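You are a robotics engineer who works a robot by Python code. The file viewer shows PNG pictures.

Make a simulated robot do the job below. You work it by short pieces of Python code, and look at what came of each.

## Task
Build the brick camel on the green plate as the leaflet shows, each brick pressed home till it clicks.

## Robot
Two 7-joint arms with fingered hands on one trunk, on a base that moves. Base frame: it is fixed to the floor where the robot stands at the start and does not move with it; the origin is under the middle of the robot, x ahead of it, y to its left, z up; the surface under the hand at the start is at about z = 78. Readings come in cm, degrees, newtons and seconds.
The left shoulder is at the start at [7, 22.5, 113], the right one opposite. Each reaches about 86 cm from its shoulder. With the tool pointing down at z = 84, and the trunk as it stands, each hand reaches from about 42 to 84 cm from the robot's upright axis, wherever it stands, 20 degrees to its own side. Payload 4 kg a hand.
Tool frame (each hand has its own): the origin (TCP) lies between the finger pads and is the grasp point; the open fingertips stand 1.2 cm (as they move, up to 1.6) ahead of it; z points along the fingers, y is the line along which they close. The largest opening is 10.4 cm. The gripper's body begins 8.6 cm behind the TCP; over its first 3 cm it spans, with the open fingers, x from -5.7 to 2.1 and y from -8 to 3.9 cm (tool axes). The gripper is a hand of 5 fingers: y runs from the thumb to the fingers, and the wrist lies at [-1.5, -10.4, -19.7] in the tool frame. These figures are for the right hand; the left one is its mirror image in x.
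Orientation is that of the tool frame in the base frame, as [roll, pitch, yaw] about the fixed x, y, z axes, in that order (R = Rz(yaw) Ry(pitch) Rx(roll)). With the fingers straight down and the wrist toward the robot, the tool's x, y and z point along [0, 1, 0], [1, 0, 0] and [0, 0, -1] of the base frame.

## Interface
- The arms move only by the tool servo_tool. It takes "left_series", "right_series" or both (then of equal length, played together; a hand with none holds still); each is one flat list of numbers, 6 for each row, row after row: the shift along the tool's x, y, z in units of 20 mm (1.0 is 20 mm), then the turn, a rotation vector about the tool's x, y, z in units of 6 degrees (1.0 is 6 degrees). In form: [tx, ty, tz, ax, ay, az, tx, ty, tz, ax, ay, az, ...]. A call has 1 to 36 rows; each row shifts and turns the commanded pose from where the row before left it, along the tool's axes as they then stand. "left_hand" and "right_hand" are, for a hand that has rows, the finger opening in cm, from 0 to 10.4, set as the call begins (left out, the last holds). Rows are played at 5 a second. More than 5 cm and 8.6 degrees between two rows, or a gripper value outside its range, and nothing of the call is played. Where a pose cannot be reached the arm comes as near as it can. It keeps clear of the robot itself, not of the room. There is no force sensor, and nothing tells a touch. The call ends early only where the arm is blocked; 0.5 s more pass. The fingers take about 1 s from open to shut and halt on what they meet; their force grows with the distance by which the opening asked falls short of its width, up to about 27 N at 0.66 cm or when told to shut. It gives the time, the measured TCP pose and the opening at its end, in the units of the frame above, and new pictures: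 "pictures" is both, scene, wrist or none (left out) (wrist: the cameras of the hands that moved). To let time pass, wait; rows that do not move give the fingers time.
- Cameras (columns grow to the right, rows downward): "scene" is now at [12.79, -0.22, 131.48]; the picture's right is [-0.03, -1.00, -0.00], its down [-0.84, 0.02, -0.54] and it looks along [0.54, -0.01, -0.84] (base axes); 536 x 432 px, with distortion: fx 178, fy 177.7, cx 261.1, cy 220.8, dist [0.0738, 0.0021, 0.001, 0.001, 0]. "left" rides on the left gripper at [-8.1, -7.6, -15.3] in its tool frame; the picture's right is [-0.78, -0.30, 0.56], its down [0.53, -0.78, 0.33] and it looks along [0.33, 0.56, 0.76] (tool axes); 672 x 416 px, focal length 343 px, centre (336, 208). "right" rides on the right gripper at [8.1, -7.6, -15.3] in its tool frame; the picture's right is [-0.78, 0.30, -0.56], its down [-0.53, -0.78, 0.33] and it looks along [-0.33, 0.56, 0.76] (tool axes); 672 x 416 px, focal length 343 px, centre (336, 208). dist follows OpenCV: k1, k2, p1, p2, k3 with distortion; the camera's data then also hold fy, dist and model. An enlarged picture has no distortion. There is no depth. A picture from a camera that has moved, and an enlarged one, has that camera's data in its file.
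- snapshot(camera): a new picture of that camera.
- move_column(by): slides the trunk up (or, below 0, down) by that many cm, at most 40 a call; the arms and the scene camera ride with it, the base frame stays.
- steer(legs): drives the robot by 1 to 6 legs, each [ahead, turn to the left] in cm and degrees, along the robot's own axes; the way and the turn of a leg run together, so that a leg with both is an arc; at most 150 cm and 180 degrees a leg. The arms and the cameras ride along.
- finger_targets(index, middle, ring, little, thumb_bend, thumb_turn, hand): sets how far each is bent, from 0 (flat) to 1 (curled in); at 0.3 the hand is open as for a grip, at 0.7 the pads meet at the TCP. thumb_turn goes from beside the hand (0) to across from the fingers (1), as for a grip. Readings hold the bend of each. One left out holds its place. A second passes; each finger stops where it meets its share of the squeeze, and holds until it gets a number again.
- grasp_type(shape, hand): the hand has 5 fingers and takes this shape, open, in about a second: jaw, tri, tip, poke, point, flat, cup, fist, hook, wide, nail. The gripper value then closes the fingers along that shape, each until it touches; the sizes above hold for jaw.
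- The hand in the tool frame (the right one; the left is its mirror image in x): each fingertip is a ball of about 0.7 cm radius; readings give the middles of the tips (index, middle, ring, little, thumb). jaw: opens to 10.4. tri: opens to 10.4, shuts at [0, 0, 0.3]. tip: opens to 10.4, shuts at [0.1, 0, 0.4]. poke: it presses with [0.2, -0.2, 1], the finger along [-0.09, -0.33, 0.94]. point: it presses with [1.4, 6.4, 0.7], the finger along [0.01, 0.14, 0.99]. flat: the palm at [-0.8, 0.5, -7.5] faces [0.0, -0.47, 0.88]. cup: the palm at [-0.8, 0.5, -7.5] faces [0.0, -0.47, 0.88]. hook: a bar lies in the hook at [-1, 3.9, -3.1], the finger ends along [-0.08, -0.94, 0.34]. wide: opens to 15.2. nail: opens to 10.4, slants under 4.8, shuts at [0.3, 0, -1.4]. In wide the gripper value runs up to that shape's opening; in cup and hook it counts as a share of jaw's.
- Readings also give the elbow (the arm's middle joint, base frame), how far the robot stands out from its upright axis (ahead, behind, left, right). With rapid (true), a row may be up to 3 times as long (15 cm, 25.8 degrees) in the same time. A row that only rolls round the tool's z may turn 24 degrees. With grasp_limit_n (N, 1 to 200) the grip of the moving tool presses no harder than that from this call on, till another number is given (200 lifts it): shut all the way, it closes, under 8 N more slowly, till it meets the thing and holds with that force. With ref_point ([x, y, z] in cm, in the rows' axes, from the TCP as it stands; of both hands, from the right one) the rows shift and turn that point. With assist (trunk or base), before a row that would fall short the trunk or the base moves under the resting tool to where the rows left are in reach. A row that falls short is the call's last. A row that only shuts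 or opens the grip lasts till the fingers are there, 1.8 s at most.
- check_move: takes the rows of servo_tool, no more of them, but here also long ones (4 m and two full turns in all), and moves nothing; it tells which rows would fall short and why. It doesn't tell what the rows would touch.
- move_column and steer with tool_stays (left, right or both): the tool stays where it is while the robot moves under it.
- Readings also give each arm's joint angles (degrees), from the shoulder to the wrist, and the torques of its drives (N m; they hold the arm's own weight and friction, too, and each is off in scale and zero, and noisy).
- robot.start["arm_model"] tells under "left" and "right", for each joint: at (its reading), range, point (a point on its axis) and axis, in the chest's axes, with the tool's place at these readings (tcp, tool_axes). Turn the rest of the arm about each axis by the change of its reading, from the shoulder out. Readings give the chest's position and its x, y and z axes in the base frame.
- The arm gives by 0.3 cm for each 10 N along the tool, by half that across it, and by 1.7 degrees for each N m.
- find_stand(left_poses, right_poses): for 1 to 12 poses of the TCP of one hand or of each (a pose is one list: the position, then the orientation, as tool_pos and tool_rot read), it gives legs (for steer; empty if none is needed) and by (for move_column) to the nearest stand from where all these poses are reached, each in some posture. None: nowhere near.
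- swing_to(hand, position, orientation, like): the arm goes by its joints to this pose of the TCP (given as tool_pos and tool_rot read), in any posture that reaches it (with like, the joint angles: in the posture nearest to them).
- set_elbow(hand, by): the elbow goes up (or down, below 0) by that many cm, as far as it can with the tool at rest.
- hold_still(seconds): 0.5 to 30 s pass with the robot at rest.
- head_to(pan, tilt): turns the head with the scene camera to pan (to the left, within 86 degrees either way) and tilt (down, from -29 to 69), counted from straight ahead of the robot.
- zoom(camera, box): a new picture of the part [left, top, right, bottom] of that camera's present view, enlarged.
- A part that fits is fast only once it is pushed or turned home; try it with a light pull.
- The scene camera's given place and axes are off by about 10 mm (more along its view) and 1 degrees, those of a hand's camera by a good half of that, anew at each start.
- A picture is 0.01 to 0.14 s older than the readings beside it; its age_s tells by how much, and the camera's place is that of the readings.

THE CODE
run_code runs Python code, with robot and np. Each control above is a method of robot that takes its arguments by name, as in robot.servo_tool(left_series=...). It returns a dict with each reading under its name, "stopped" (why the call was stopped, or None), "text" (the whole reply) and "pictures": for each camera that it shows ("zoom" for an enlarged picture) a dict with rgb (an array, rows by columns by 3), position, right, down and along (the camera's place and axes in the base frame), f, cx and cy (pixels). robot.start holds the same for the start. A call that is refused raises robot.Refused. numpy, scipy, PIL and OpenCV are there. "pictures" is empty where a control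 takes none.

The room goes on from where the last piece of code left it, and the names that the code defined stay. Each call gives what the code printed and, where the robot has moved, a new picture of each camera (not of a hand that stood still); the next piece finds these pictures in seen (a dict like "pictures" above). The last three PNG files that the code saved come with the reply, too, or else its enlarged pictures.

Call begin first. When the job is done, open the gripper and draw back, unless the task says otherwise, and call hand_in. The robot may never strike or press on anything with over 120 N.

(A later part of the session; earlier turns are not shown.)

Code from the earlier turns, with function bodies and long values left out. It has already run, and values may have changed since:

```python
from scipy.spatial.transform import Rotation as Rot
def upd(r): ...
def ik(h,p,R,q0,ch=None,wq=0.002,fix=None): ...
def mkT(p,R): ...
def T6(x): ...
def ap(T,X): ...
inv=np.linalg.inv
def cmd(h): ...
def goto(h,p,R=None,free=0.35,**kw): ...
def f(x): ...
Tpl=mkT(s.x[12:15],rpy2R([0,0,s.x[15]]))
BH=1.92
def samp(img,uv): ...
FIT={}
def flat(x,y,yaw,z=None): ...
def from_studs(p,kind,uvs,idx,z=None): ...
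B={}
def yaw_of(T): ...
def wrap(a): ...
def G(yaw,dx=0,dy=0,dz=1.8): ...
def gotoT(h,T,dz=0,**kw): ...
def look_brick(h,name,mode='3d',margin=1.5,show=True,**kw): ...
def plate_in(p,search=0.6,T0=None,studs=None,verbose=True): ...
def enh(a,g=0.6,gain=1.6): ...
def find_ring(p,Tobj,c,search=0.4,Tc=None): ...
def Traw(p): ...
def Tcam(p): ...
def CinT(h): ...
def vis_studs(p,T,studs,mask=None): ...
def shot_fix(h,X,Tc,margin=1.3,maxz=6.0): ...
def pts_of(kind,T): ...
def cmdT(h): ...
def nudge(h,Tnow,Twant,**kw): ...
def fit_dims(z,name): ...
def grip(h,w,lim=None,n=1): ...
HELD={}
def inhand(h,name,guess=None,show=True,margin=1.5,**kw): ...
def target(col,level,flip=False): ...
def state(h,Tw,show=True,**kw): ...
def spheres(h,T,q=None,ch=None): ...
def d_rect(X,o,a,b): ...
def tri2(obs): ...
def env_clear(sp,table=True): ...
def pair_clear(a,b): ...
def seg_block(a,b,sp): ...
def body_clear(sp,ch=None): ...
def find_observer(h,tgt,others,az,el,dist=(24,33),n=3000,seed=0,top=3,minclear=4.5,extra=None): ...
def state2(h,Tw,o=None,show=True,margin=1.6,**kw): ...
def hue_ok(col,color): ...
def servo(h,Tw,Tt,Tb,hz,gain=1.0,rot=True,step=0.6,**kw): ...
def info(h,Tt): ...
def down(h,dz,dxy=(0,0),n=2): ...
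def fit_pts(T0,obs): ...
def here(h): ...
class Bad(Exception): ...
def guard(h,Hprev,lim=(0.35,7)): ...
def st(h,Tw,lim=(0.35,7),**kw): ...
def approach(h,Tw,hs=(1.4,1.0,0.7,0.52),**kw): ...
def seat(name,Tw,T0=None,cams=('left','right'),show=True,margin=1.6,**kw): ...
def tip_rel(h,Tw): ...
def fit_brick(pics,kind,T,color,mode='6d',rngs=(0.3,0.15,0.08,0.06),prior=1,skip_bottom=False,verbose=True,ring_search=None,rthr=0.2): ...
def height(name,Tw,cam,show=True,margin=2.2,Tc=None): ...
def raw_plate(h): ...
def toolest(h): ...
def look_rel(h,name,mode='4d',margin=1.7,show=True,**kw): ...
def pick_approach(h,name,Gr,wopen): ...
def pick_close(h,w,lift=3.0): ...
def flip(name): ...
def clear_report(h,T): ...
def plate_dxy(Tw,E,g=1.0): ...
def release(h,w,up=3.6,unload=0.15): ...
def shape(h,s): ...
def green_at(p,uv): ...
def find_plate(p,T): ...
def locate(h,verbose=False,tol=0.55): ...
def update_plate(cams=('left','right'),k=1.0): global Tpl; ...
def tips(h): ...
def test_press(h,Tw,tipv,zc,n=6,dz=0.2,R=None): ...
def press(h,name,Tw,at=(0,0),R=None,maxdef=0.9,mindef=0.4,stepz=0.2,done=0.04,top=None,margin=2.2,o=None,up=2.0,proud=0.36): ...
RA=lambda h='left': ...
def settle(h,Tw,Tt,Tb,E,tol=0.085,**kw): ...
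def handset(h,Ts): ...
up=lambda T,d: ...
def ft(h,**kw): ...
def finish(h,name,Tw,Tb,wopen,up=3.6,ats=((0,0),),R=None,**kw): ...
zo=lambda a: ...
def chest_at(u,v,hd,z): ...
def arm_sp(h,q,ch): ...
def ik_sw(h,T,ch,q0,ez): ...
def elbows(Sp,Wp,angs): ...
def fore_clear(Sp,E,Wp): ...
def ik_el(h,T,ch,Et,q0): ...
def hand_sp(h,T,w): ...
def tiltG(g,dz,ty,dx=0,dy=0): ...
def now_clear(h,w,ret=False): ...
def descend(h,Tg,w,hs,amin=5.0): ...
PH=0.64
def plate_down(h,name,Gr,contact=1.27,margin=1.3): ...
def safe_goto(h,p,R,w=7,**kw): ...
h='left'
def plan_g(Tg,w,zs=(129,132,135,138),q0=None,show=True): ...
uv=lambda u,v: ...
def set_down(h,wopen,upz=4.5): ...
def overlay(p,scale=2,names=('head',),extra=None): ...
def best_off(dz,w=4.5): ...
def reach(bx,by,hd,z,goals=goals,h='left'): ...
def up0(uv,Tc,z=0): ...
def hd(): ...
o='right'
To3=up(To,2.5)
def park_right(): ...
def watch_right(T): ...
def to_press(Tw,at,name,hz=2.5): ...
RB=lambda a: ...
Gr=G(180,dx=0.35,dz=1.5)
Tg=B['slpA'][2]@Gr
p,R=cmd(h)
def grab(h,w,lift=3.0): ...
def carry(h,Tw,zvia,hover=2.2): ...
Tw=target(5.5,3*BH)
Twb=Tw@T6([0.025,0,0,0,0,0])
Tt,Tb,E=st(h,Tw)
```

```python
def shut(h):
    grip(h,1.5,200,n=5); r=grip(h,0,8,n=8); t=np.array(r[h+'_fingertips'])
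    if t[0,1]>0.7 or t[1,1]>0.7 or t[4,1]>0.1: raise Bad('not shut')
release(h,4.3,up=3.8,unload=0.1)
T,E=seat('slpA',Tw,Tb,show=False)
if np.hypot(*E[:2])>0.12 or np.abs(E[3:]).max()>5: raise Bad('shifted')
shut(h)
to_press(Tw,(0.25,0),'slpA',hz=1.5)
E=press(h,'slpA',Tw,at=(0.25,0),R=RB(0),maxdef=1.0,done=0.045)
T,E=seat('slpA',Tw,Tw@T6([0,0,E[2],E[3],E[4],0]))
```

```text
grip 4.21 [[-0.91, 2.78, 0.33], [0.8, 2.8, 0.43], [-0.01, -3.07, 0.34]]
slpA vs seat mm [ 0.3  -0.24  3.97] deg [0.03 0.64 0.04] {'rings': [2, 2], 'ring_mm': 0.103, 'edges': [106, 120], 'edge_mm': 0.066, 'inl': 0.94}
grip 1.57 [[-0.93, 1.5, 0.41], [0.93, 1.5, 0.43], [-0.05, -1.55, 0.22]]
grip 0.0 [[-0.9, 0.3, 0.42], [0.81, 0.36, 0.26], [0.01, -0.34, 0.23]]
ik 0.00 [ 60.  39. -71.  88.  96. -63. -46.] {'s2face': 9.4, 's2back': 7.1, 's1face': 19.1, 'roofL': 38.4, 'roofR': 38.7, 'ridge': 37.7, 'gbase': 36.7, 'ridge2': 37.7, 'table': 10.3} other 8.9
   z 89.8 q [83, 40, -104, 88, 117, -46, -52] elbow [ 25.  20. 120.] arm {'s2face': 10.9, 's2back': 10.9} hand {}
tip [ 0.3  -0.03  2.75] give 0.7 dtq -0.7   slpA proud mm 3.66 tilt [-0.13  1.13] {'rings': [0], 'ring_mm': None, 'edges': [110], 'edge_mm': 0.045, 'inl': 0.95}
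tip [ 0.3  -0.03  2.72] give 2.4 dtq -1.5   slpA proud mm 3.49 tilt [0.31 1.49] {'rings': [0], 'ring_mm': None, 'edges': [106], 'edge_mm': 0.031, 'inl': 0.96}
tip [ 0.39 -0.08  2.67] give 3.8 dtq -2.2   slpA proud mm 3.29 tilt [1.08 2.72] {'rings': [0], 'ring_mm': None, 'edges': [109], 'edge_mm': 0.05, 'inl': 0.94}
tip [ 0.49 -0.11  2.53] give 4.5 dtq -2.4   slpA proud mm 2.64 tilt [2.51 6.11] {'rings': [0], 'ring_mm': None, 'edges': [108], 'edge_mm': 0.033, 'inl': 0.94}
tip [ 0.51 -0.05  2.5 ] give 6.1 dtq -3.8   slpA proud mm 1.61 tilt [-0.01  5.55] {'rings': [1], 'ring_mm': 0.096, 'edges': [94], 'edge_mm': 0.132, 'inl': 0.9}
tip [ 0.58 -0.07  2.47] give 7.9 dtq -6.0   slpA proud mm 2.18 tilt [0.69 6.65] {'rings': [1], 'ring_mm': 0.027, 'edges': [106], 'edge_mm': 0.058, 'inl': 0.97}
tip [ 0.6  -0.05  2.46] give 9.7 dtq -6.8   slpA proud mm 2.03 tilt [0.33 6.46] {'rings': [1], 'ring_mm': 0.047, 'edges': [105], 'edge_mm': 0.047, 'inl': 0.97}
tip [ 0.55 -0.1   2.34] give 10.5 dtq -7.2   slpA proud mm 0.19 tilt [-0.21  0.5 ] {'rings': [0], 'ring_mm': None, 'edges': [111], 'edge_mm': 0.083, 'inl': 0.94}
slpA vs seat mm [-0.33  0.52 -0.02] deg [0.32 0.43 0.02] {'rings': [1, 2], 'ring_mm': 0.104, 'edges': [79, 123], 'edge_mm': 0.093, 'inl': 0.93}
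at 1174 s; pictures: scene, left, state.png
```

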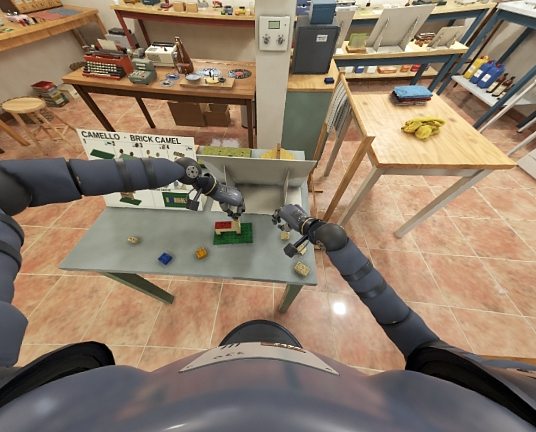

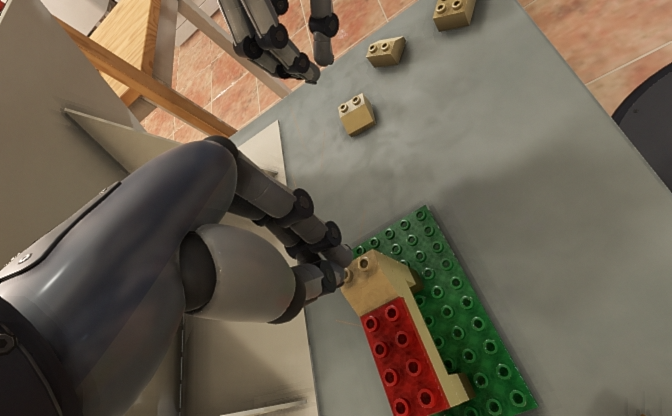

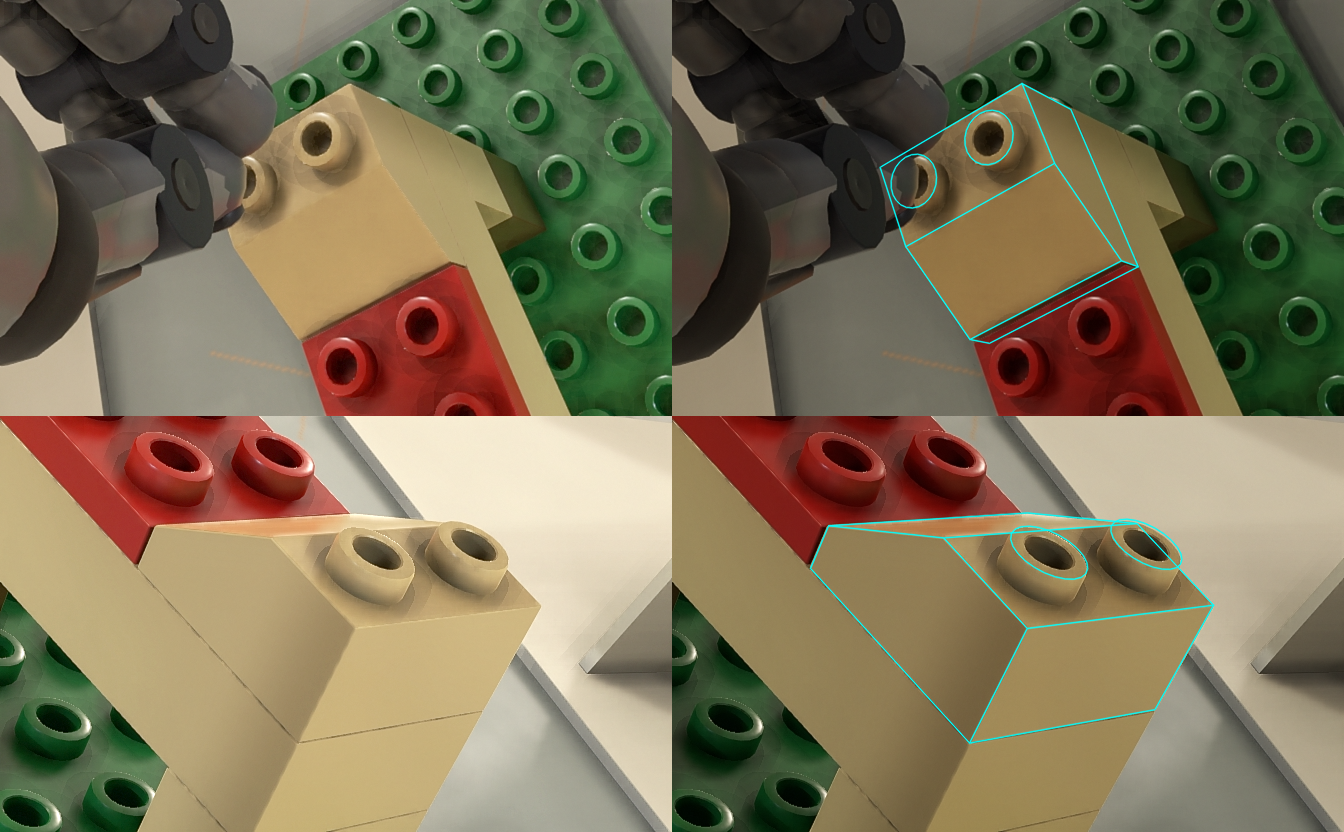

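```python
update_plate(k=0.5)
p,R=cmd(h); safe_goto(h,[p[0]-2,p[1]+2,95],R,w=0.5,step=2.5)
park_right()
grip(h,4.4,200,n=4)
Gr=G(180,dx=0.35,dz=1.55); Tg=B['slpB'][2]@Gr
clear_report(h,Tg)
safe_goto(h,Tg[:3,3]+[0,0,13],Tg[:3,:3],w=4.4,step=3)
pick_approach(h,'slpB',Gr,4.4)
grab(h,2.75)
```

```text
plate [ 36.832 -12.757  79.008] -96.69 spread [0.067 0.093 0.045] moved [0.043 0.06 ] -0.12
   z 95.2 q [90, 47, -106, 101, 112, -44, -44] elbow [ 23.  24. 123.] arm {} hand {}
grip 4.39 [[-0.9, 2.94, 0.39], [0.96, 2.86, 0.46], [-0.01, -2.97, 0.26]]
ik 0.00 [ 57.   4. -94.  83.  20. -74.  85.] {'s2face': 17.4, 's2back': 7.0, 's1face': 32.5, 'roofL': 36.0, 'roofR': 36.0, 'ridge': 35.5, 'gbase': 39.5, 'ridge2': 35.8, 'table': 0.1} other 13.2
   z 92.6 q [84, 4, -104, 96, 44, -76, 96] elbow [ 28.   0. 120.] arm {} hand {}
slpB [ 31.273 -33.696  78.114] -107.9 {'rings': [2], 'ring_mm': 0.142, 'edges': [106], 'edge_mm': 0.07, 'inl': 0.92}
slpB [ 31.376 -33.715  78.074] -107.9 {'rings': [2], 'ring_mm': 0.13, 'edges': [117], 'edge_mm': 0.067, 'inl': 1.0}
   off mm [-1.8  0.  13.3]
slpB [ 31.306 -33.614  78.014] -107.7 {'rings': [2], 'ring_mm': 0.119, 'edges': [122], 'edge_mm': 0.066, 'inl': 0.98}
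   off (tool) mm [-1.1  0.4 -1.2] [ 0.2 -0.   0.2]
slpB [ 31.367 -33.685  77.997] -107.7 {'rings': [2], 'ring_mm': 0.16, 'edges': [124], 'edge_mm': 0.05, 'inl': 0.98}
   off (tool) mm [-0.1 -0.4 -0.7] [-0.2  0.1  0. ]
grip 2.82 [[-0.88, 2.23, 0.38], [0.9, 2.15, 0.37], [-0.02, -2.3, 0.23]]
in hand [ 0.376 -0.02   1.616] tilt about x,y: -0.61 0.53 yaw 179.38 {'rings': [2], 'ring_mm': 0.048, 'edges': [99], 'edge_mm': 0.044, 'inl': 0.92}
in hand [ 0.355 -0.06   1.603] tilt about x,y: 0.15 0.26 yaw 177.59 {'rings': [2], 'ring_mm': 0.047, 'edges': [100], 'edge_mm': 0.039, 'inl': 0.87}
at 1197 s; pictures: scene, right, left, look.png, inhand.png
```

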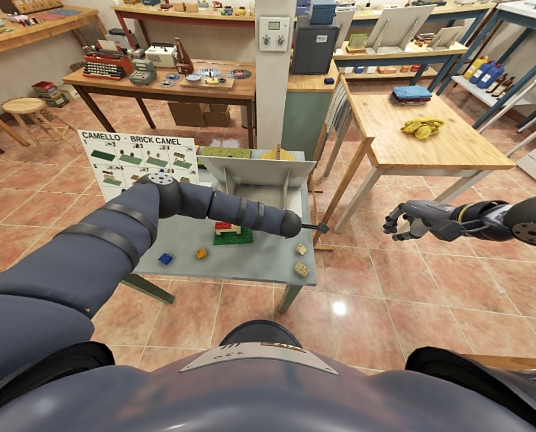

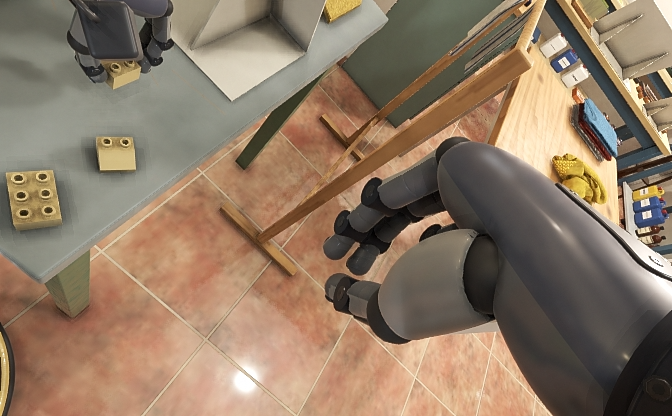

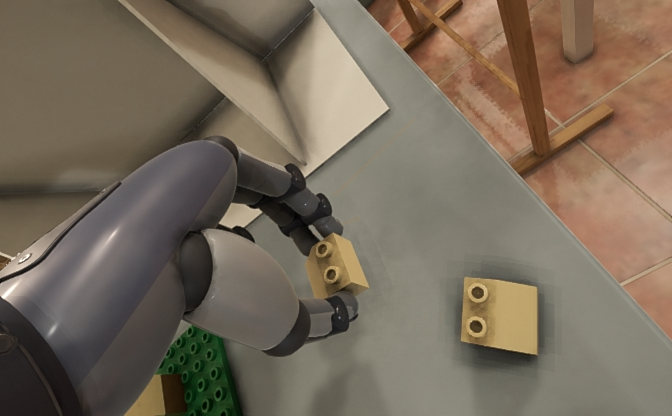

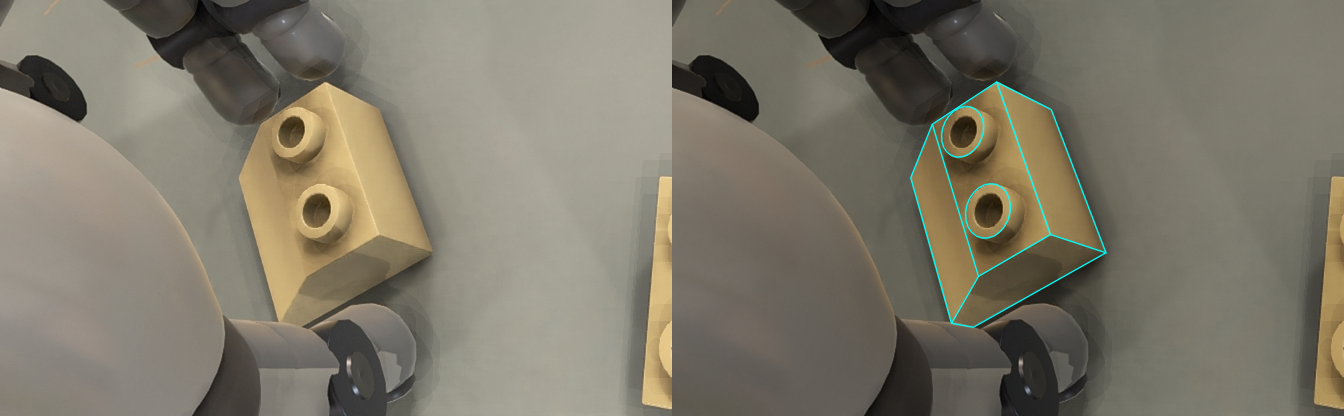

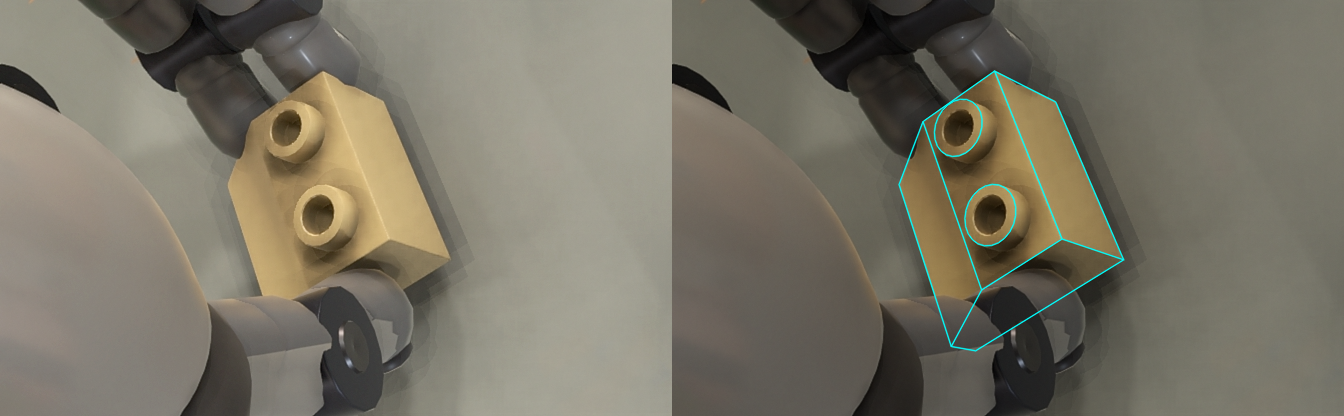

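```python
Tw=target(1.5,3*BH+PH)
carry(h,Tw,92.5,2.4)
Ls=[target(1.5,3*BH+PH)@G(180,dz=1.5),target(3.5,3*BH+PH)@G(180,dz=1.5),target(2.5,4*BH+PH)@G(180,dz=1.5),target(6,4*BH)@G(90,dz=1.6),target(7,5*BH)@G(180,dz=1.6),target(7,5*BH)@G(180,dz=6),target(6,5*BH)@G(90,dz=4),target(6,5*BH)@G(90,dz=7)]
others=handset('left',Ls)
Xs=np.vstack([ap(Tpl,[[x,y,0] for x in(-7.2,7.2) for y in (-4,4)]),ap(target(1,4*BH+PH),[0,0,5]),ap(target(8.5,5*BH),[0,0,5])])
C=CinT(o); Tc0=To3@C
def pix(Tc,X): Y=ap(inv(Tc),X); return Y[:,:2]/Y[:,2:]*343.4+[336,208]
for dpos in ([0,0,0],[0,-2,2],[-1,-3,2],[-2,-3,1]):
    for ax,ay in ((0,0),(10,0),(15,0),(10,-5),(15,-5),(15,5)):
        Tc=mkT(Tc0[:3,3]+dpos,Tc0[:3,:3]@Rot.from_euler('xy',[ax,ay],degrees=True).as_matrix()); T_=Tc@inv(C)
        q,e=ik(o,T_[:3,3],T_[:3,:3],[6,25,-30,121,20,-52,10]); sp=spheres(o,T_,q); P=pix(Tc,Xs)
        print(dpos,ax,ay,'e %.2f env %.1f other %.1f'%(e,min(env_clear(sp).values()),pair_clear(sp,others)),P.min(0).round(0),P.max(0).round(0),q.round(0).tolist())
```

```text
z 92.4 q [84, 4, -104, 96, 44, -77, 96] elbow [ 27.   0. 120.] arm {} hand {}
   z 92.4 q [88, 46, -111, 119, 37, -67, 92] elbow [ 23.  24. 123.] arm {} hand {}
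in hand [ 0.363 -0.122  1.671] tilt about x,y: 0.69 0.32 yaw 178.23 {'rings': [2], 'ring_mm': 0.094, 'edges': [104], 'edge_mm': 0.051, 'inl': 0.97}
   z 89.3 q [84, 45, -112, 117, 32, -66, 94] elbow [ 23.  23. 121.] arm {} hand {}
[0, 0, 0] 0 0 e 0.00 env 10.6 other 4.2 [ 45. -16.] [281. 247.] [6.0, 25.0, -29.0, 121.0, 20.0, -52.0, 10.0]
[0, 0, 0] 10 0 e 0.00 env 11.4 other 2.4 [54. 61.] [284. 309.] [8.0, 26.0, -32.0, 119.0, 25.0, -41.0, 6.0]
[0, 0, 0] 15 0 e 0.00 env 11.4 other 1.3 [55. 95.] [284. 343.] [10.0, 28.0, -34.0, 118.0, 29.0, -36.0, 4.0]
[0, 0, 0] 10 -5 e 0.00 env 11.4 other 2.5 [100.  69.] [313. 308.] [10.0, 27.0, -33.0, 117.0, 32.0, -42.0, 4.0]
[0, 0, 0] 15 -5 e 0.00 env 11.5 other 1.6 [100. 103.] [313. 341.] [12.0, 28.0, -35.0, 116.0, 35.0, -36.0, 1.0]
[0, 0, 0] 15 5 e 0.00 env 11.4 other 1.1 [ 3. 86.] [255. 345.] [8.0, 27.0, -32.0, 120.0, 22.0, -36.0, 5.0]
[0, -2, 2] 0 0 e 0.00 env 11.4 other 4.4 [22. -8.] [244. 244.] [8.0, 28.0, -27.0, 123.0, 24.0, -54.0, 10.0]
[0, -2, 2] 10 0 e 0.00 env 11.2 other 2.3 [32. 68.] [248. 307.] [10.0, 29.0, -29.0, 121.0, 30.0, -43.0, 6.0]
[0, -2, 2] 15 0 e 0.00 env 11.3 other 1.3 [ 33. 102.] [249. 340.] [11.0, 31.0, -31.0, 120.0, 33.0, -38.0, 3.0]
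[0, -2, 2] 10 -5 e 0.00 env 11.3 other 2.2 [81. 76.] [278. 305.] [11.0, 30.0, -31.0, 119.0, 36.0, -44.0, 4.0]
[0, -2, 2] 15 -5 e 0.00 env 11.4 other 1.2 [ 81. 110.] [279. 338.] [13.0, 31.0, -33.0, 118.0, 40.0, -38.0, 1.0]
[0, -2, 2] 15 5 e 0.00 env 11.3 other 1.5 [-23.  91.] [218. 343.] [9.0, 30.0, -29.0, 122.0, 27.0, -37.0, 5.0]
[-1, -3, 2] 0 0 e 0.00 env 12.1 other 5.1 [ 27. -15.] [242. 230.] [6.0, 30.0, -26.0, 125.0, 25.0, -53.0, 10.0]
[-1, -3, 2] 10 0 e 0.00 env 11.9 other 2.9 [38. 62.] [246. 292.] [8.0, 32.0, -28.0, 123.0, 31.0, -42.0, 6.0]
[-1, -3, 2] 15 0 e 0.00 env 12.0 other 1.8 [40. 97.] [248. 324.] [10.0, 33.0, -30.0, 122.0, 34.0, -36.0, 4.0]
[-1, -3, 2] 10 -5 e 0.00 env 12.0 other 2.7 [86. 71.] [276. 291.] [10.0, 32.0, -30.0, 121.0, 37.0, -43.0, 4.0]
[-1, -3, 2] 15 -5 e 0.00 env 12.1 other 1.6 [ 87. 105.] [277. 323.] [11.0, 34.0, -32.0, 120.0, 41.0, -37.0, 1.0]
[-1, -3, 2] 15 5 e 0.00 env 12.0 other 2.1 [-15.  86.] [217. 326.] [8.0, 32.0, -28.0, 123.0, 28.0, -36.0, 5.0]
[-2, -3, 1] 0 0 e 0.00 env 11.6 other 5.6 [ 42. -25.] [257. 218.] [3.0, 31.0, -26.0, 125.0, 24.0, -51.0, 10.0]
[-2, -3, 1] 10 0 e 0.00 env 12.7 other 3.3 [54. 54.] [261. 278.] [6.0, 33.0, -29.0, 123.0, 30.0, -40.0, 6.0]
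[-2, -3, 1] 15 0 e 0.00 env 12.8 other 2.2 [56. 89.] [262. 310.] [7.0, 34.0, -31.0, 122.0, 33.0, -34.0, 4.0]
[-2, -3, 1] 10 -5 e 0.00 env 12.5 other 3.3 [99. 62.] [290. 278.] [7.0, 33.0, -30.0, 122.0, 36.0, -41.0, 4.0]
[-2, -3, 1] 15 -5 e 0.00 env 12.9 other 2.1 [101.  97.] [291. 310.] [9.0, 35.0, -33.0, 120.0, 40.0, -35.0, 1.0]
[-2, -3, 1] 15 5 e 0.00 env 12.8 other 2.4 [ 5. 79.] [232. 311.] [5.0, 33.0, -28.0, 124.0, 27.0, -34.0, 5.0]
at 1204 s; pictures: scene, left, 3915_zoom.png
```

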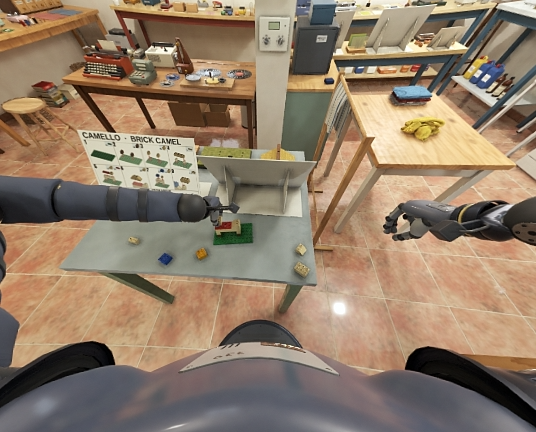

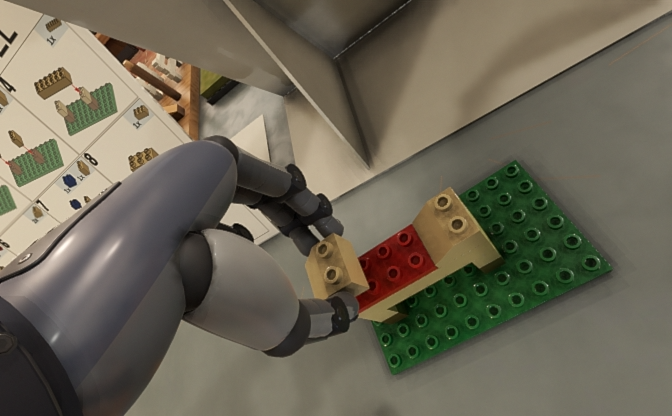

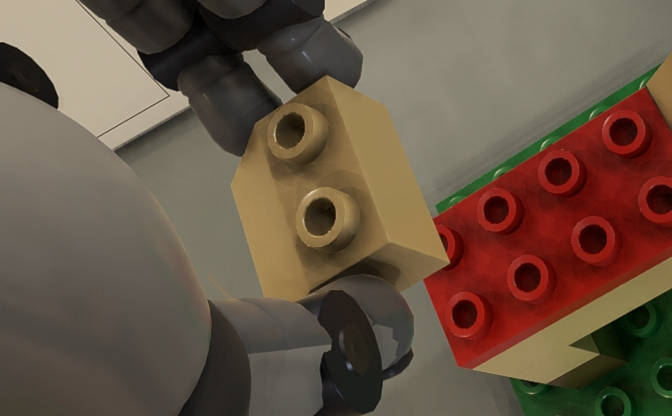

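```python
To4=mkT(Tc0[:3,3]+[0,-0.5,0.5],Tc0[:3,:3]@Rot.from_euler('xy',[8,0],degrees=True).as_matrix())@inv(C)
q,e=ik(o,To4[:3,3],To4[:3,:3],[6,25,-30,121,20,-52,10]); print([round(pair_clear(spheres(o,To4,q),handset('left',[L])),1) for L in Ls])
watch_right(To4)
update_plate(k=0.5); Tw=target(1.5,3*BH+PH)
Tt,Tb,E=approach(h,Tw,hs=(1.4,0.9,0.58))
Tt,Tb,E=settle(h,Tw,Tt,Tb,E)
down(h,0.1); Tt,Tb,E=st(h,Tw); info(h,Tt)
```

```text
[8.3, 5.4, 7.5, 6.9, 2.7, 5.9, 6.6, 6.8]
plate [ 36.763 -12.739  78.975] -96.71 spread [0.063 0.063 0.018] moved [-0.047  0.048] -0.09
vs seat mm [-1.   -1.24 24.69] deg [0.32 0.32 0.06] | in hand [ 0.38 -0.09  1.72] 0.6 0.4 178.4 {'rings': [2, 2], 'ring_mm': 0.131, 'edges': [103, 79], 'edge_mm': 0.094, 'inl': 0.97}
vs seat mm [ 1.45  0.27 14.05] deg [-0.3  -0.19  0.04] | in hand [ 0.38 -0.09  1.72] 0.7 0.3 178.4 {'rings': [2, 2], 'ring_mm': 0.14, 'edges': [102, 81], 'edge_mm': 0.087, 'inl': 0.95}
vs seat mm [-0.   -0.62  9.24] deg [0.34 0.55 0.07] | in hand [ 0.38 -0.09  1.72] 0.6 0.6 178.4 {'rings': [2, 2], 'ring_mm': 0.067, 'edges': [103, 83], 'edge_mm': 0.086, 'inl': 0.91}
vs seat mm [-0.21 -0.37  6.59] deg [0.35 0.52 0.05] | in hand [ 0.38 -0.1   1.71] 0.6 0.5 178.4 {'rings': [2, 2], 'ring_mm': 0.072, 'edges': [101, 80], 'edge_mm': 0.075, 'inl': 0.94}
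vs seat mm [ 0.21 -0.14  4.12] deg [ 0.58  0.58 -0.04] | in hand [ 0.37 -0.09  1.63] 0.4 0.6 178.5 {'rings': [2, 2], 'ring_mm': 0.066, 'edges': [102, 82], 'edge_mm': 0.075, 'inl': 0.91}
vs seat mm [ 0.28 -0.17  4.16] deg [ 0.65  0.76 -0.09] | in hand [ 0.37 -0.1   1.52] 0.4 0.8 178.7 {'rings': [2, 2], 'ring_mm': 0.109, 'edges': [104, 83], 'edge_mm': 0.08, 'inl': 0.91}
vs seat mm [ 0.26 -0.13  4.14] deg [ 0.66  0.76 -0.03] | in hand [ 0.37 -0.1   1.44] 0.3 0.8 178.6 {'rings': [2, 2], 'ring_mm': 0.099, 'edges': [105, 83], 'edge_mm': 0.081, 'inl': 0.9}
vs seat mm [ 0.23 -0.05  4.07] deg [ 0.81  0.71 -0.03] | in hand [ 0.37 -0.09  1.27] 0.2 0.7 178.6 {'rings': [2, 2], 'ring_mm': 0.087, 'edges': [103, 84], 'edge_mm': 0.076, 'inl': 0.89}
vs seat mm [ 0.32 -0.1   4.14] deg [ 0.86  0.59 -0.1 ] | in hand [ 0.37 -0.11  1.2 ] 0.1 0.6 178.8 {'rings': [2, 2], 'ring_mm': 0.092, 'edges': [103, 82], 'edge_mm': 0.086, 'inl': 0.91}
vs seat mm [ 0.31 -0.13  4.14] deg [ 0.8   0.7  -0.03] | in hand [ 0.37 -0.09  1.27] 0.2 0.7 178.9 {'rings': [2, 2], 'ring_mm': 0.095, 'edges': [103, 86], 'edge_mm': 0.075, 'inl': 0.9}
vs seat mm [ 0.11 -0.1   5.06] deg [ 0.47 -0.34 -0.  ] | in hand [ 0.36 -0.09  1.26] -0.1 0.2 178.7 {'rings': [2, 2], 'ring_mm': 0.095, 'edges': [104, 82], 'edge_mm': 0.085, 'inl': 0.91}
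vs seat mm [ 0.23 -0.09  4.21] deg [ 0.74  0.48 -0.11] | in hand [ 0.37 -0.07  1.23] -0.3 1.0 178.7 {'rings': [2, 2], 'ring_mm': 0.102, 'edges': [103, 86], 'edge_mm': 0.08, 'inl': 0.9}
vs seat mm [ 0.28 -0.15  4.18] deg [ 0.7   0.64 -0.11] | in hand [ 0.36 -0.08  1.17] -0.3 1.2 178.7 {'rings': [2, 2], 'ring_mm': 0.082, 'edges': [103, 83], 'edge_mm': 0.074, 'inl': 0.9}
vs seat mm [ 0.22 -0.05  4.11] deg [ 0.68  0.75 -0.17] | in hand [ 0.37 -0.08  0.99] -0.2 1.3 178.7 {'rings': [2, 2], 'ring_mm': 0.094, 'edges': [103, 81], 'edge_mm': 0.083, 'inl': 0.91}
vs seat mm [ 0.26 -0.04  4.11] deg [ 0.72  0.65 -0.18] | in hand [ 0.37 -0.08  0.99] -0.3 1.2 178.7 {'rings': [2, 2], 'ring_mm': 0.091, 'edges': [103, 79], 'edge_mm': 0.072, 'inl': 0.92}
vs seat mm [ 0.3  -0.08  4.12] deg [ 0.74  0.57 -0.17] | in hand [ 0.37 -0.08  0.88] -0.3 1.1 178.7 {'rings': [2, 2], 'ring_mm': 0.106, 'edges': [103, 79], 'edge_mm': 0.073, 'inl': 0.93}
vs seat mm [ 0.28 -0.08  4.18] deg [ 0.71  0.7  -0.13] | in hand [ 0.36 -0.08  0.96] -0.3 1.4 178.7 {'rings': [2, 2], 'ring_mm': 0.106, 'edges': [103, 80], 'edge_mm': 0.077, 'inl': 0.93}
vs seat mm [ 0.   -0.09  5.63] deg [ 0.13 -0.1  -0.04] | in hand [ 0.36 -0.08  0.94] -0.3 0.9 178.6 {'rings': [2, 2], 'ring_mm': 0.093, 'edges': [103, 75], 'edge_mm': 0.069, 'inl': 0.95}
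vs seat mm [ 0.23 -0.    4.42] deg [ 0.19  0.09 -0.22] | in hand [ 0.37 -0.08  0.95] -0.3 1.1 178.8 {'rings': [2, 2], 'ring_mm': 0.094, 'edges': [103, 78], 'edge_mm': 0.074, 'inl': 0.93}
vs seat mm [ 0.27 -0.07  4.11] deg [ 0.68  0.5  -0.14] | in hand [ 0.37 -0.08  0.87] -0.8 1.5 178.7 {'rings': [2, 2], 'ring_mm': 0.083, 'edges': [103, 78], 'edge_mm': 0.082, 'inl': 0.97}
vs seat mm [ 0.27 -0.02  4.03] deg [ 0.63  0.26 -0.19] | in hand [ 0.34 -0.08  0.79] -0.8 1.3 178.8 {'rings': [2, 2], 'ring_mm': 0.114, 'edges': [103, 79], 'edge_mm': 0.069, 'inl': 0.96}
vs seat mm [ 0.33 -0.09  4.11] deg [ 0.75  0.38 -0.23] | in hand [ 0.33 -0.06  0.64] -0.8 1.4 178.7 {'rings': [2, 2], 'ring_mm': 0.127, 'edges': [103, 77], 'edge_mm': 0.074, 'inl': 0.94}
vs seat mm [0.24 0.1  3.92] deg [ 0.71  0.15 -0.28] | in hand [ 0.34 -0.08  0.53] -0.9 1.2 178.8 {'rings': [2, 2], 'ring_mm': 0.154, 'edges': [105, 81], 'edge_mm': 0.079, 'inl': 0.93}
   tool-cmd mm [-2.48 -0.8   1.4 ] [-0.16  0.41 -0.14] tq [12.59, 1.63, 4.84, 3.69, -0.57, -0.21, -0.03] w 2.66
vs seat mm [ 0.33 -0.07  4.07] deg [ 0.69  0.37 -0.21] | in hand [ 0.34 -0.08  0.45] -0.8 1.4 178.7 {'rings': [2, 2], 'ring_mm': 0.116, 'edges': [106, 77], 'edge_mm': 0.084, 'inl': 0.94}
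   tool-cmd mm [-2.6  -0.84  1.81] [-0.23  0.44 -0.14] tq [12.27, 1.63, 5.29, 3.77, -0.6, -0.16, -0.03] w 2.66
at 1236 s; pictures: scene, right, left, state.png
```

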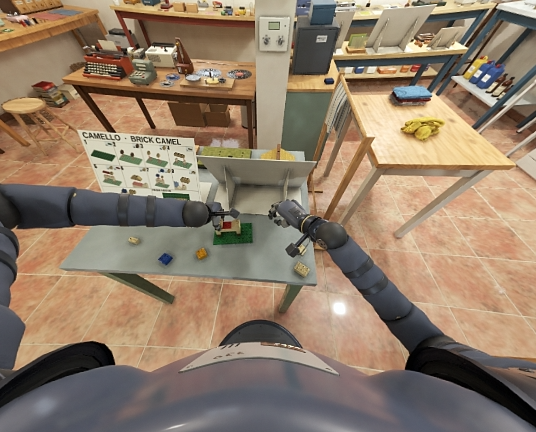

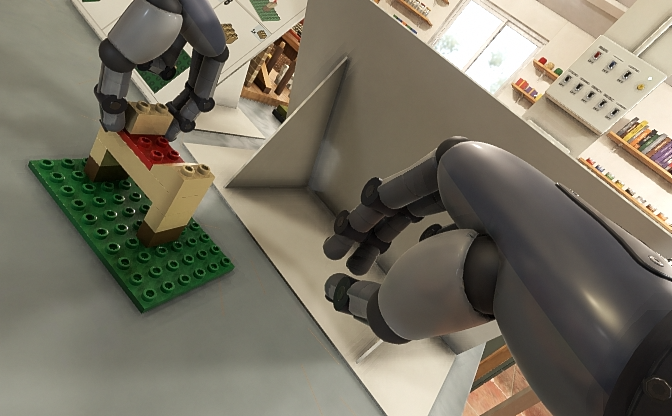

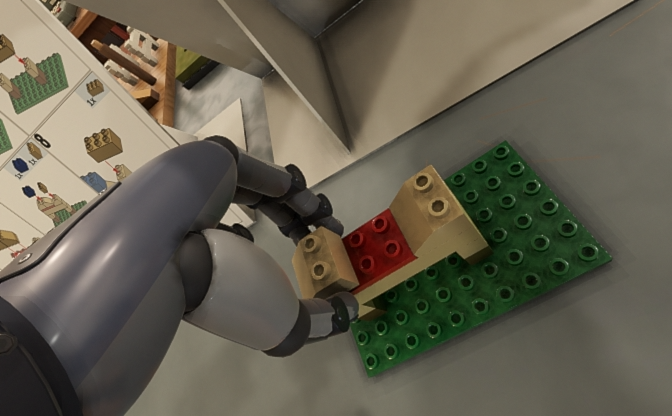

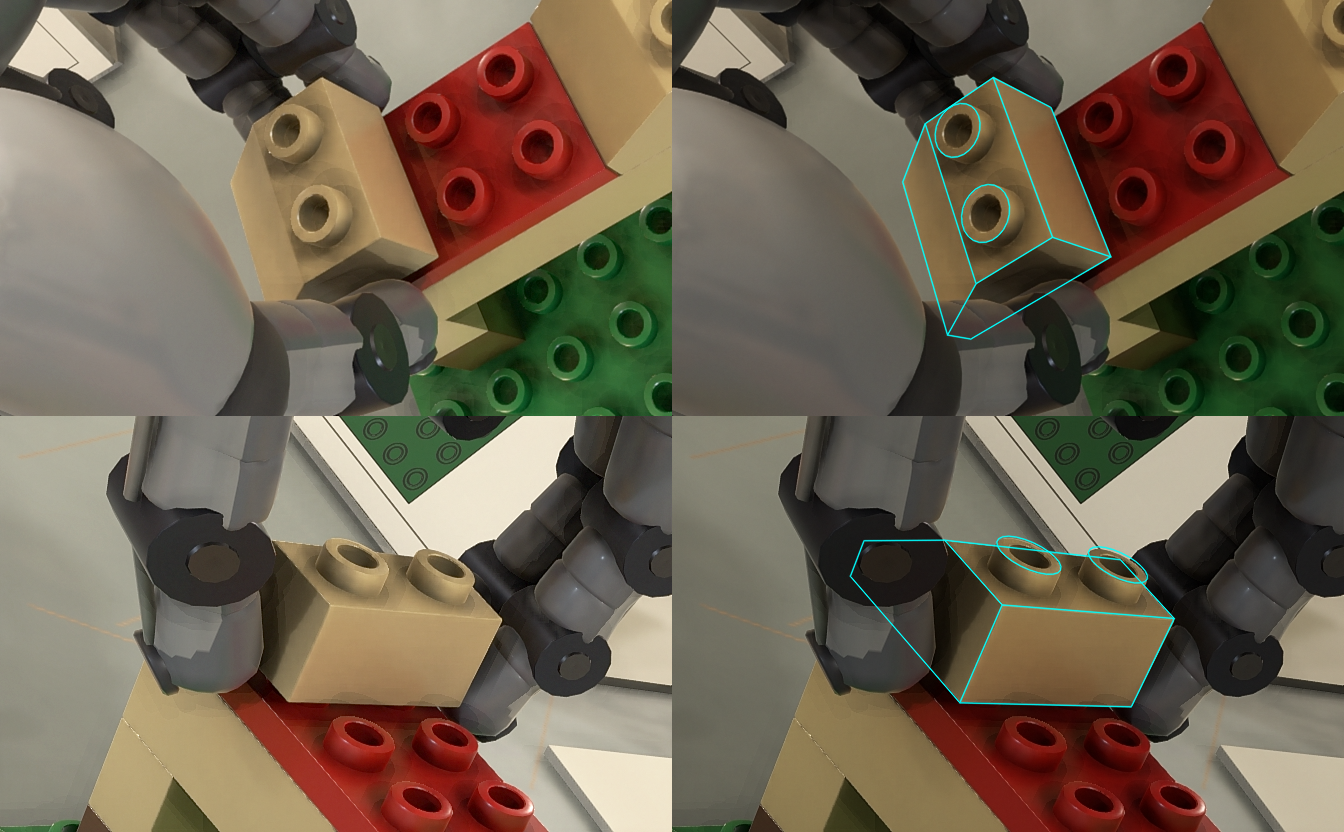

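```python
def settle(h,Tw,Tt,Tb,E,tol=0.085,**kw):
    for k_ in range(3):
        for i in range(5):
            if np.hypot(*E[:2])<0.07 and abs(E[5])<1.2 and E[2]>0.45: break
            servo(h,Tw,Tt,Tb,max(min(E[2],0.62),0.58),gain=0.7); Tt,Tb,E=st(h,Tw,**kw)
        if np.hypot(*E[:2])>0.12: continue
        z0=HELD[h][1][2,3]
        down(h,E[2]-0.40,dxy=plate_dxy(Tw,E,0.7)); Tt,Tb,E=st(h,Tw,**kw)
        for i in range(4):
            if np.hypot(*E[:2])>tol or z0-HELD[h][1][2,3]>0.07: break
            down(h,0.13); Tt,Tb,E=st(h,Tw,**kw)
        if np.hypot(*E[:2])<=tol and E[2]<0.46:
            info(h,Tt); return Tt,Tb,E
        down(h,-0.3); Tt,Tb,E=st(h,Tw,**kw)
    raise Bad('not settled')
release(h,4.4,up=4.9,unload=0.05)
T,E=seat('slpB',Tw,Tb)
if np.hypot(*E[:2])>0.12 or np.abs(E[3:]).max()>5: raise Bad('shifted')
shut(h)
to_press(Tw,(0.2,0),'slpB',hz=1.5)
E=press(h,'slpB',Tw,at=(0.2,0),R=RB(0),maxdef=1.2,done=0.07)
T,E=seat('slpB',Tw,Tw@T6([0,0,E[2],E[3],E[4],0]))
```

```text
grip 4.24 [[-0.85, 3.07, 0.41], [0.93, 2.96, 0.4], [-0.01, -2.98, 0.34]]
slpB vs seat mm [ 0.37 -0.29  4.22] deg [ 0.73  1.19 -0.07] {'rings': [2, 2], 'ring_mm': 0.095, 'edges': [104, 95], 'edge_mm': 0.093, 'inl': 0.93}
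grip 1.52 [[-0.89, 1.42, 0.39], [0.88, 1.38, 0.35], [0.04, -1.48, 0.29]]
grip 0.0 [[-0.81, 0.28, 0.23], [0.94, 0.29, 0.33], [0.01, -0.49, 0.21]]
ik 0.00 [ 62.  47. -73.  89. 103. -63. -54.] {'s2face': 10.2, 's2back': 8.1, 's1face': 16.7, 'roofL': 41.1, 'roofR': 42.3, 'ridge': 41.2, 'gbase': 37.8, 'ridge2': 41.3, 'table': 10.9} other 14.0
   z 90.6 q [84, 48, -106, 89, 123, -49, -61] elbow [ 23.  24. 121.] arm {} hand {}
tip [0.24 0.03 2.76] give 0.4 dtq -1.1   slpB proud mm 3.76 tilt [-0.01  0.8 ] {'rings': [1], 'ring_mm': 0.496, 'edges': [97], 'edge_mm': 0.078, 'inl': 0.84}
tip [0.37 0.12 2.71] give 2.0 dtq -1.8   slpB proud mm 3.47 tilt [0.27 2.51] {'rings': [0], 'ring_mm': None, 'edges': [98], 'edge_mm': 0.066, 'inl': 0.82}
tip [0.37 0.13 2.69] give 3.8 dtq -2.0   slpB proud mm 3.42 tilt [0.48 2.44] {'rings': [0], 'ring_mm': None, 'edges': [98], 'edge_mm': 0.076, 'inl': 0.85}
tip [0.44 0.09 2.6 ] give 4.9 dtq -2.6   slpB proud mm 2.80 tilt [1.74 4.39] {'rings': [2], 'ring_mm': 0.478, 'edges': [99], 'edge_mm': 0.08, 'inl': 0.9}
tip [0.5  0.08 2.54] give 6.2 dtq -4.3   slpB proud mm 2.47 tilt [1.84 5.67] {'rings': [2], 'ring_mm': 0.523, 'edges': [99], 'edge_mm': 0.065, 'inl': 0.9}
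tip [0.52 0.12 2.5 ] give 7.8 dtq -5.4   slpB proud mm 2.06 tilt [0.73 5.71] {'rings': [2], 'ring_mm': 0.482, 'edges': [98], 'edge_mm': 0.062, 'inl': 0.89}
tip [0.56 0.1  2.38] give 8.7 dtq -5.2   slpB proud mm 0.90 tilt [0.01 2.43] {'rings': [0], 'ring_mm': None, 'edges': [97], 'edge_mm': 0.1, 'inl': 0.85}
tip [0.5  0.1  2.33] give 10.1 dtq -6.5   slpB proud mm 0.14 tilt [-0.04 -0.06] {'rings': [0], 'ring_mm': None, 'edges': [99], 'edge_mm': 0.087, 'inl': 0.84}
slpB vs seat mm [-0.07  0.32  0.19] deg [0.62 0.71 0.21] {'rings': [1, 2], 'ring_mm': 0.186, 'edges': [93, 97], 'edge_mm': 0.097, 'inl': 0.92}
at 1267 s; pictures: scene, left, state.png
```

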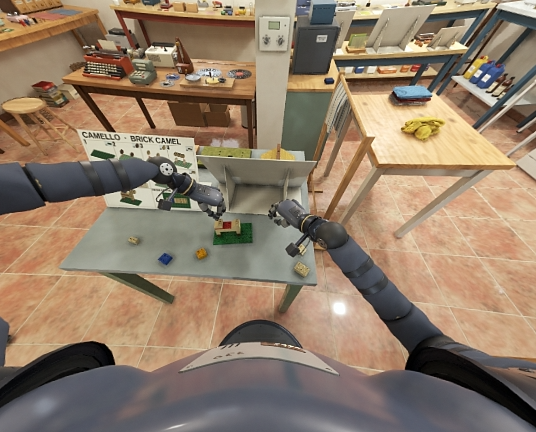

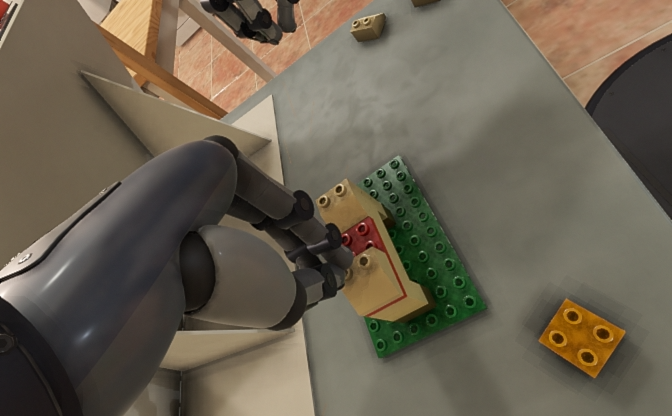

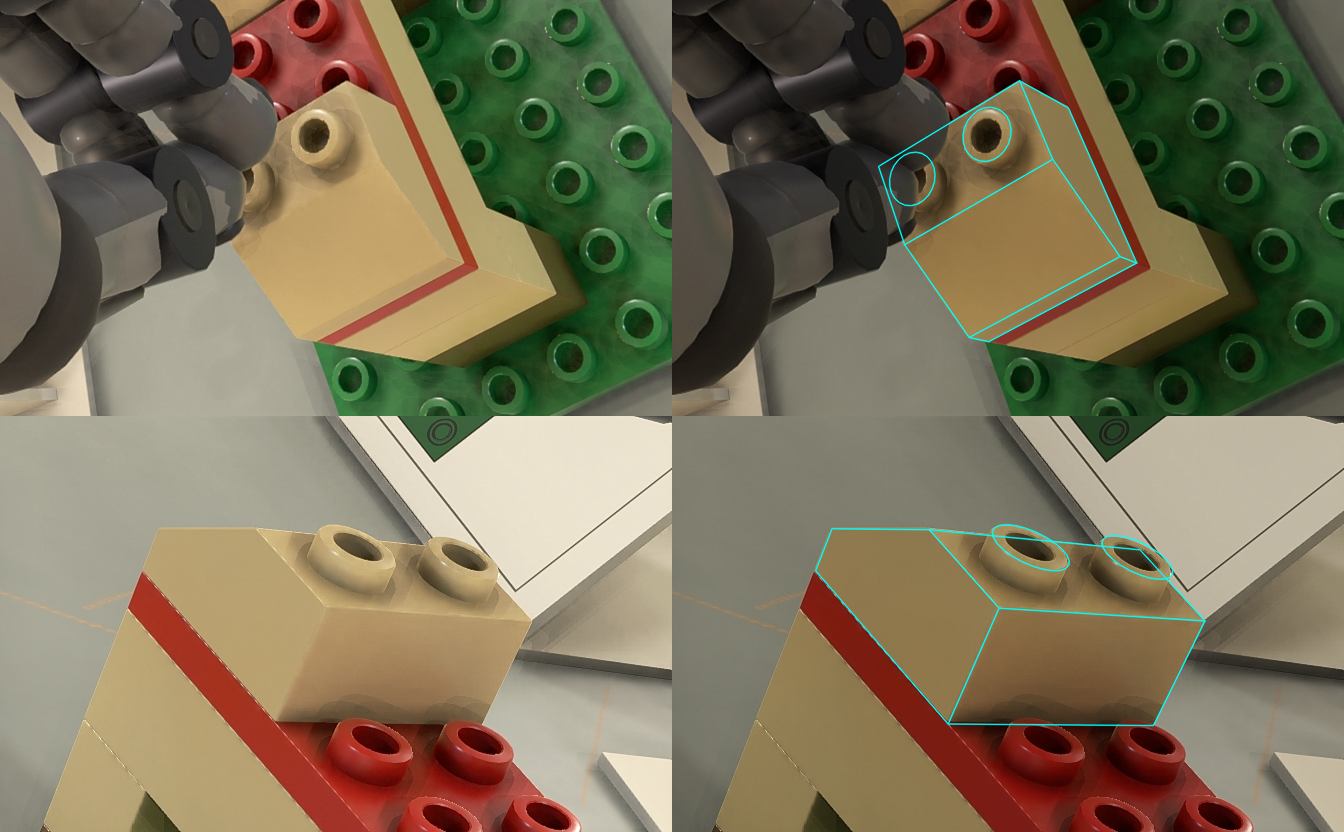

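```python
update_plate(k=0.5)
p,R=cmd(h); safe_goto(h,[p[0]-2,p[1],95],R,w=0.5,step=2.5)
park_right()
grip(h,4.3,200,n=4)
Gr=G(0,dx=0.15,dz=1.42); Tg=B['slpC'][2]@Gr
clear_report(h,Tg)
safe_goto(h,Tg[:3,3]+[0,0,14],Tg[:3,:3],w=4.3,step=3)
pick_approach(h,'slpC',Gr,4.3)
grab(h,2.75)
```

```text
plate [ 36.895 -12.744  79.011] -96.6 spread [0.033 0.016 0.048] moved [0.108 0.019] 0.07
   z 95.0 q [92, 52, -109, 100, 119, -46, -55] elbow [ 21.  27. 124.] arm {} hand {}
grip 4.2 [[-0.9, 2.95, 0.39], [0.92, 2.86, 0.44], [-0.04, -3.02, 0.27]]
ik 0.00 [ 50.   4. -89.  87.  21. -61.  54.] {'s2face': 21.4, 's2back': 11.7, 's1face': 33.0, 'roofL': 41.5, 'roofR': 40.8, 'ridge': 40.9, 'gbase': 46.8, 'ridge2': 41.2, 'table': 0.0} other 14.5
   z 93.5 q [88, 2, -106, 101, 48, -60, 75] elbow [ 28.  -1. 122.] arm {} hand {}
slpC [ 24.351 -38.411  78.024] 39.9 {'rings': [2], 'ring_mm': 0.17, 'edges': [107], 'edge_mm': 0.101, 'inl': 0.98}
slpC [ 24.357 -38.446  78.05 ] 39.9 {'rings': [2], 'ring_mm': 0.148, 'edges': [117], 'edge_mm': 0.074, 'inl': 0.98}
   off mm [-0.5  0.5 13. ]
slpC [ 24.387 -38.395  78.033] 39.8 {'rings': [2], 'ring_mm': 0.133, 'edges': [121], 'edge_mm': 0.081, 'inl': 0.98}
   off (tool) mm [-0.1 -1.1  0.5] [ 0.2  0.3 -0.1]
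slpC [ 24.422 -38.476  77.997] 40.0 {'rings': [2], 'ring_mm': 0.122, 'edges': [120], 'edge_mm': 0.084, 'inl': 0.98}
   off (tool) mm [ 0.6  0.4 -0.8] [-0.1 -0.   0.4]
grip 2.96 [[-0.85, 2.1, 0.4], [0.76, 1.99, 0.39], [-0.03, -2.35, 0.31]]
in hand [-0.19  -0.081  1.484] tilt about x,y: 0.69 0.87 yaw -1.46 {'rings': [2], 'ring_mm': 0.104, 'edges': [102], 'edge_mm': 0.066, 'inl': 1.0}
in hand [-0.242 -0.049  1.484] tilt about x,y: -0.08 -1.15 yaw -2.08 {'rings': [2], 'ring_mm': 0.094, 'edges': [103], 'edge_mm': 0.051, 'inl': 0.99}
at 1290 s; pictures: scene, right, left, look.png, inhand.png
```

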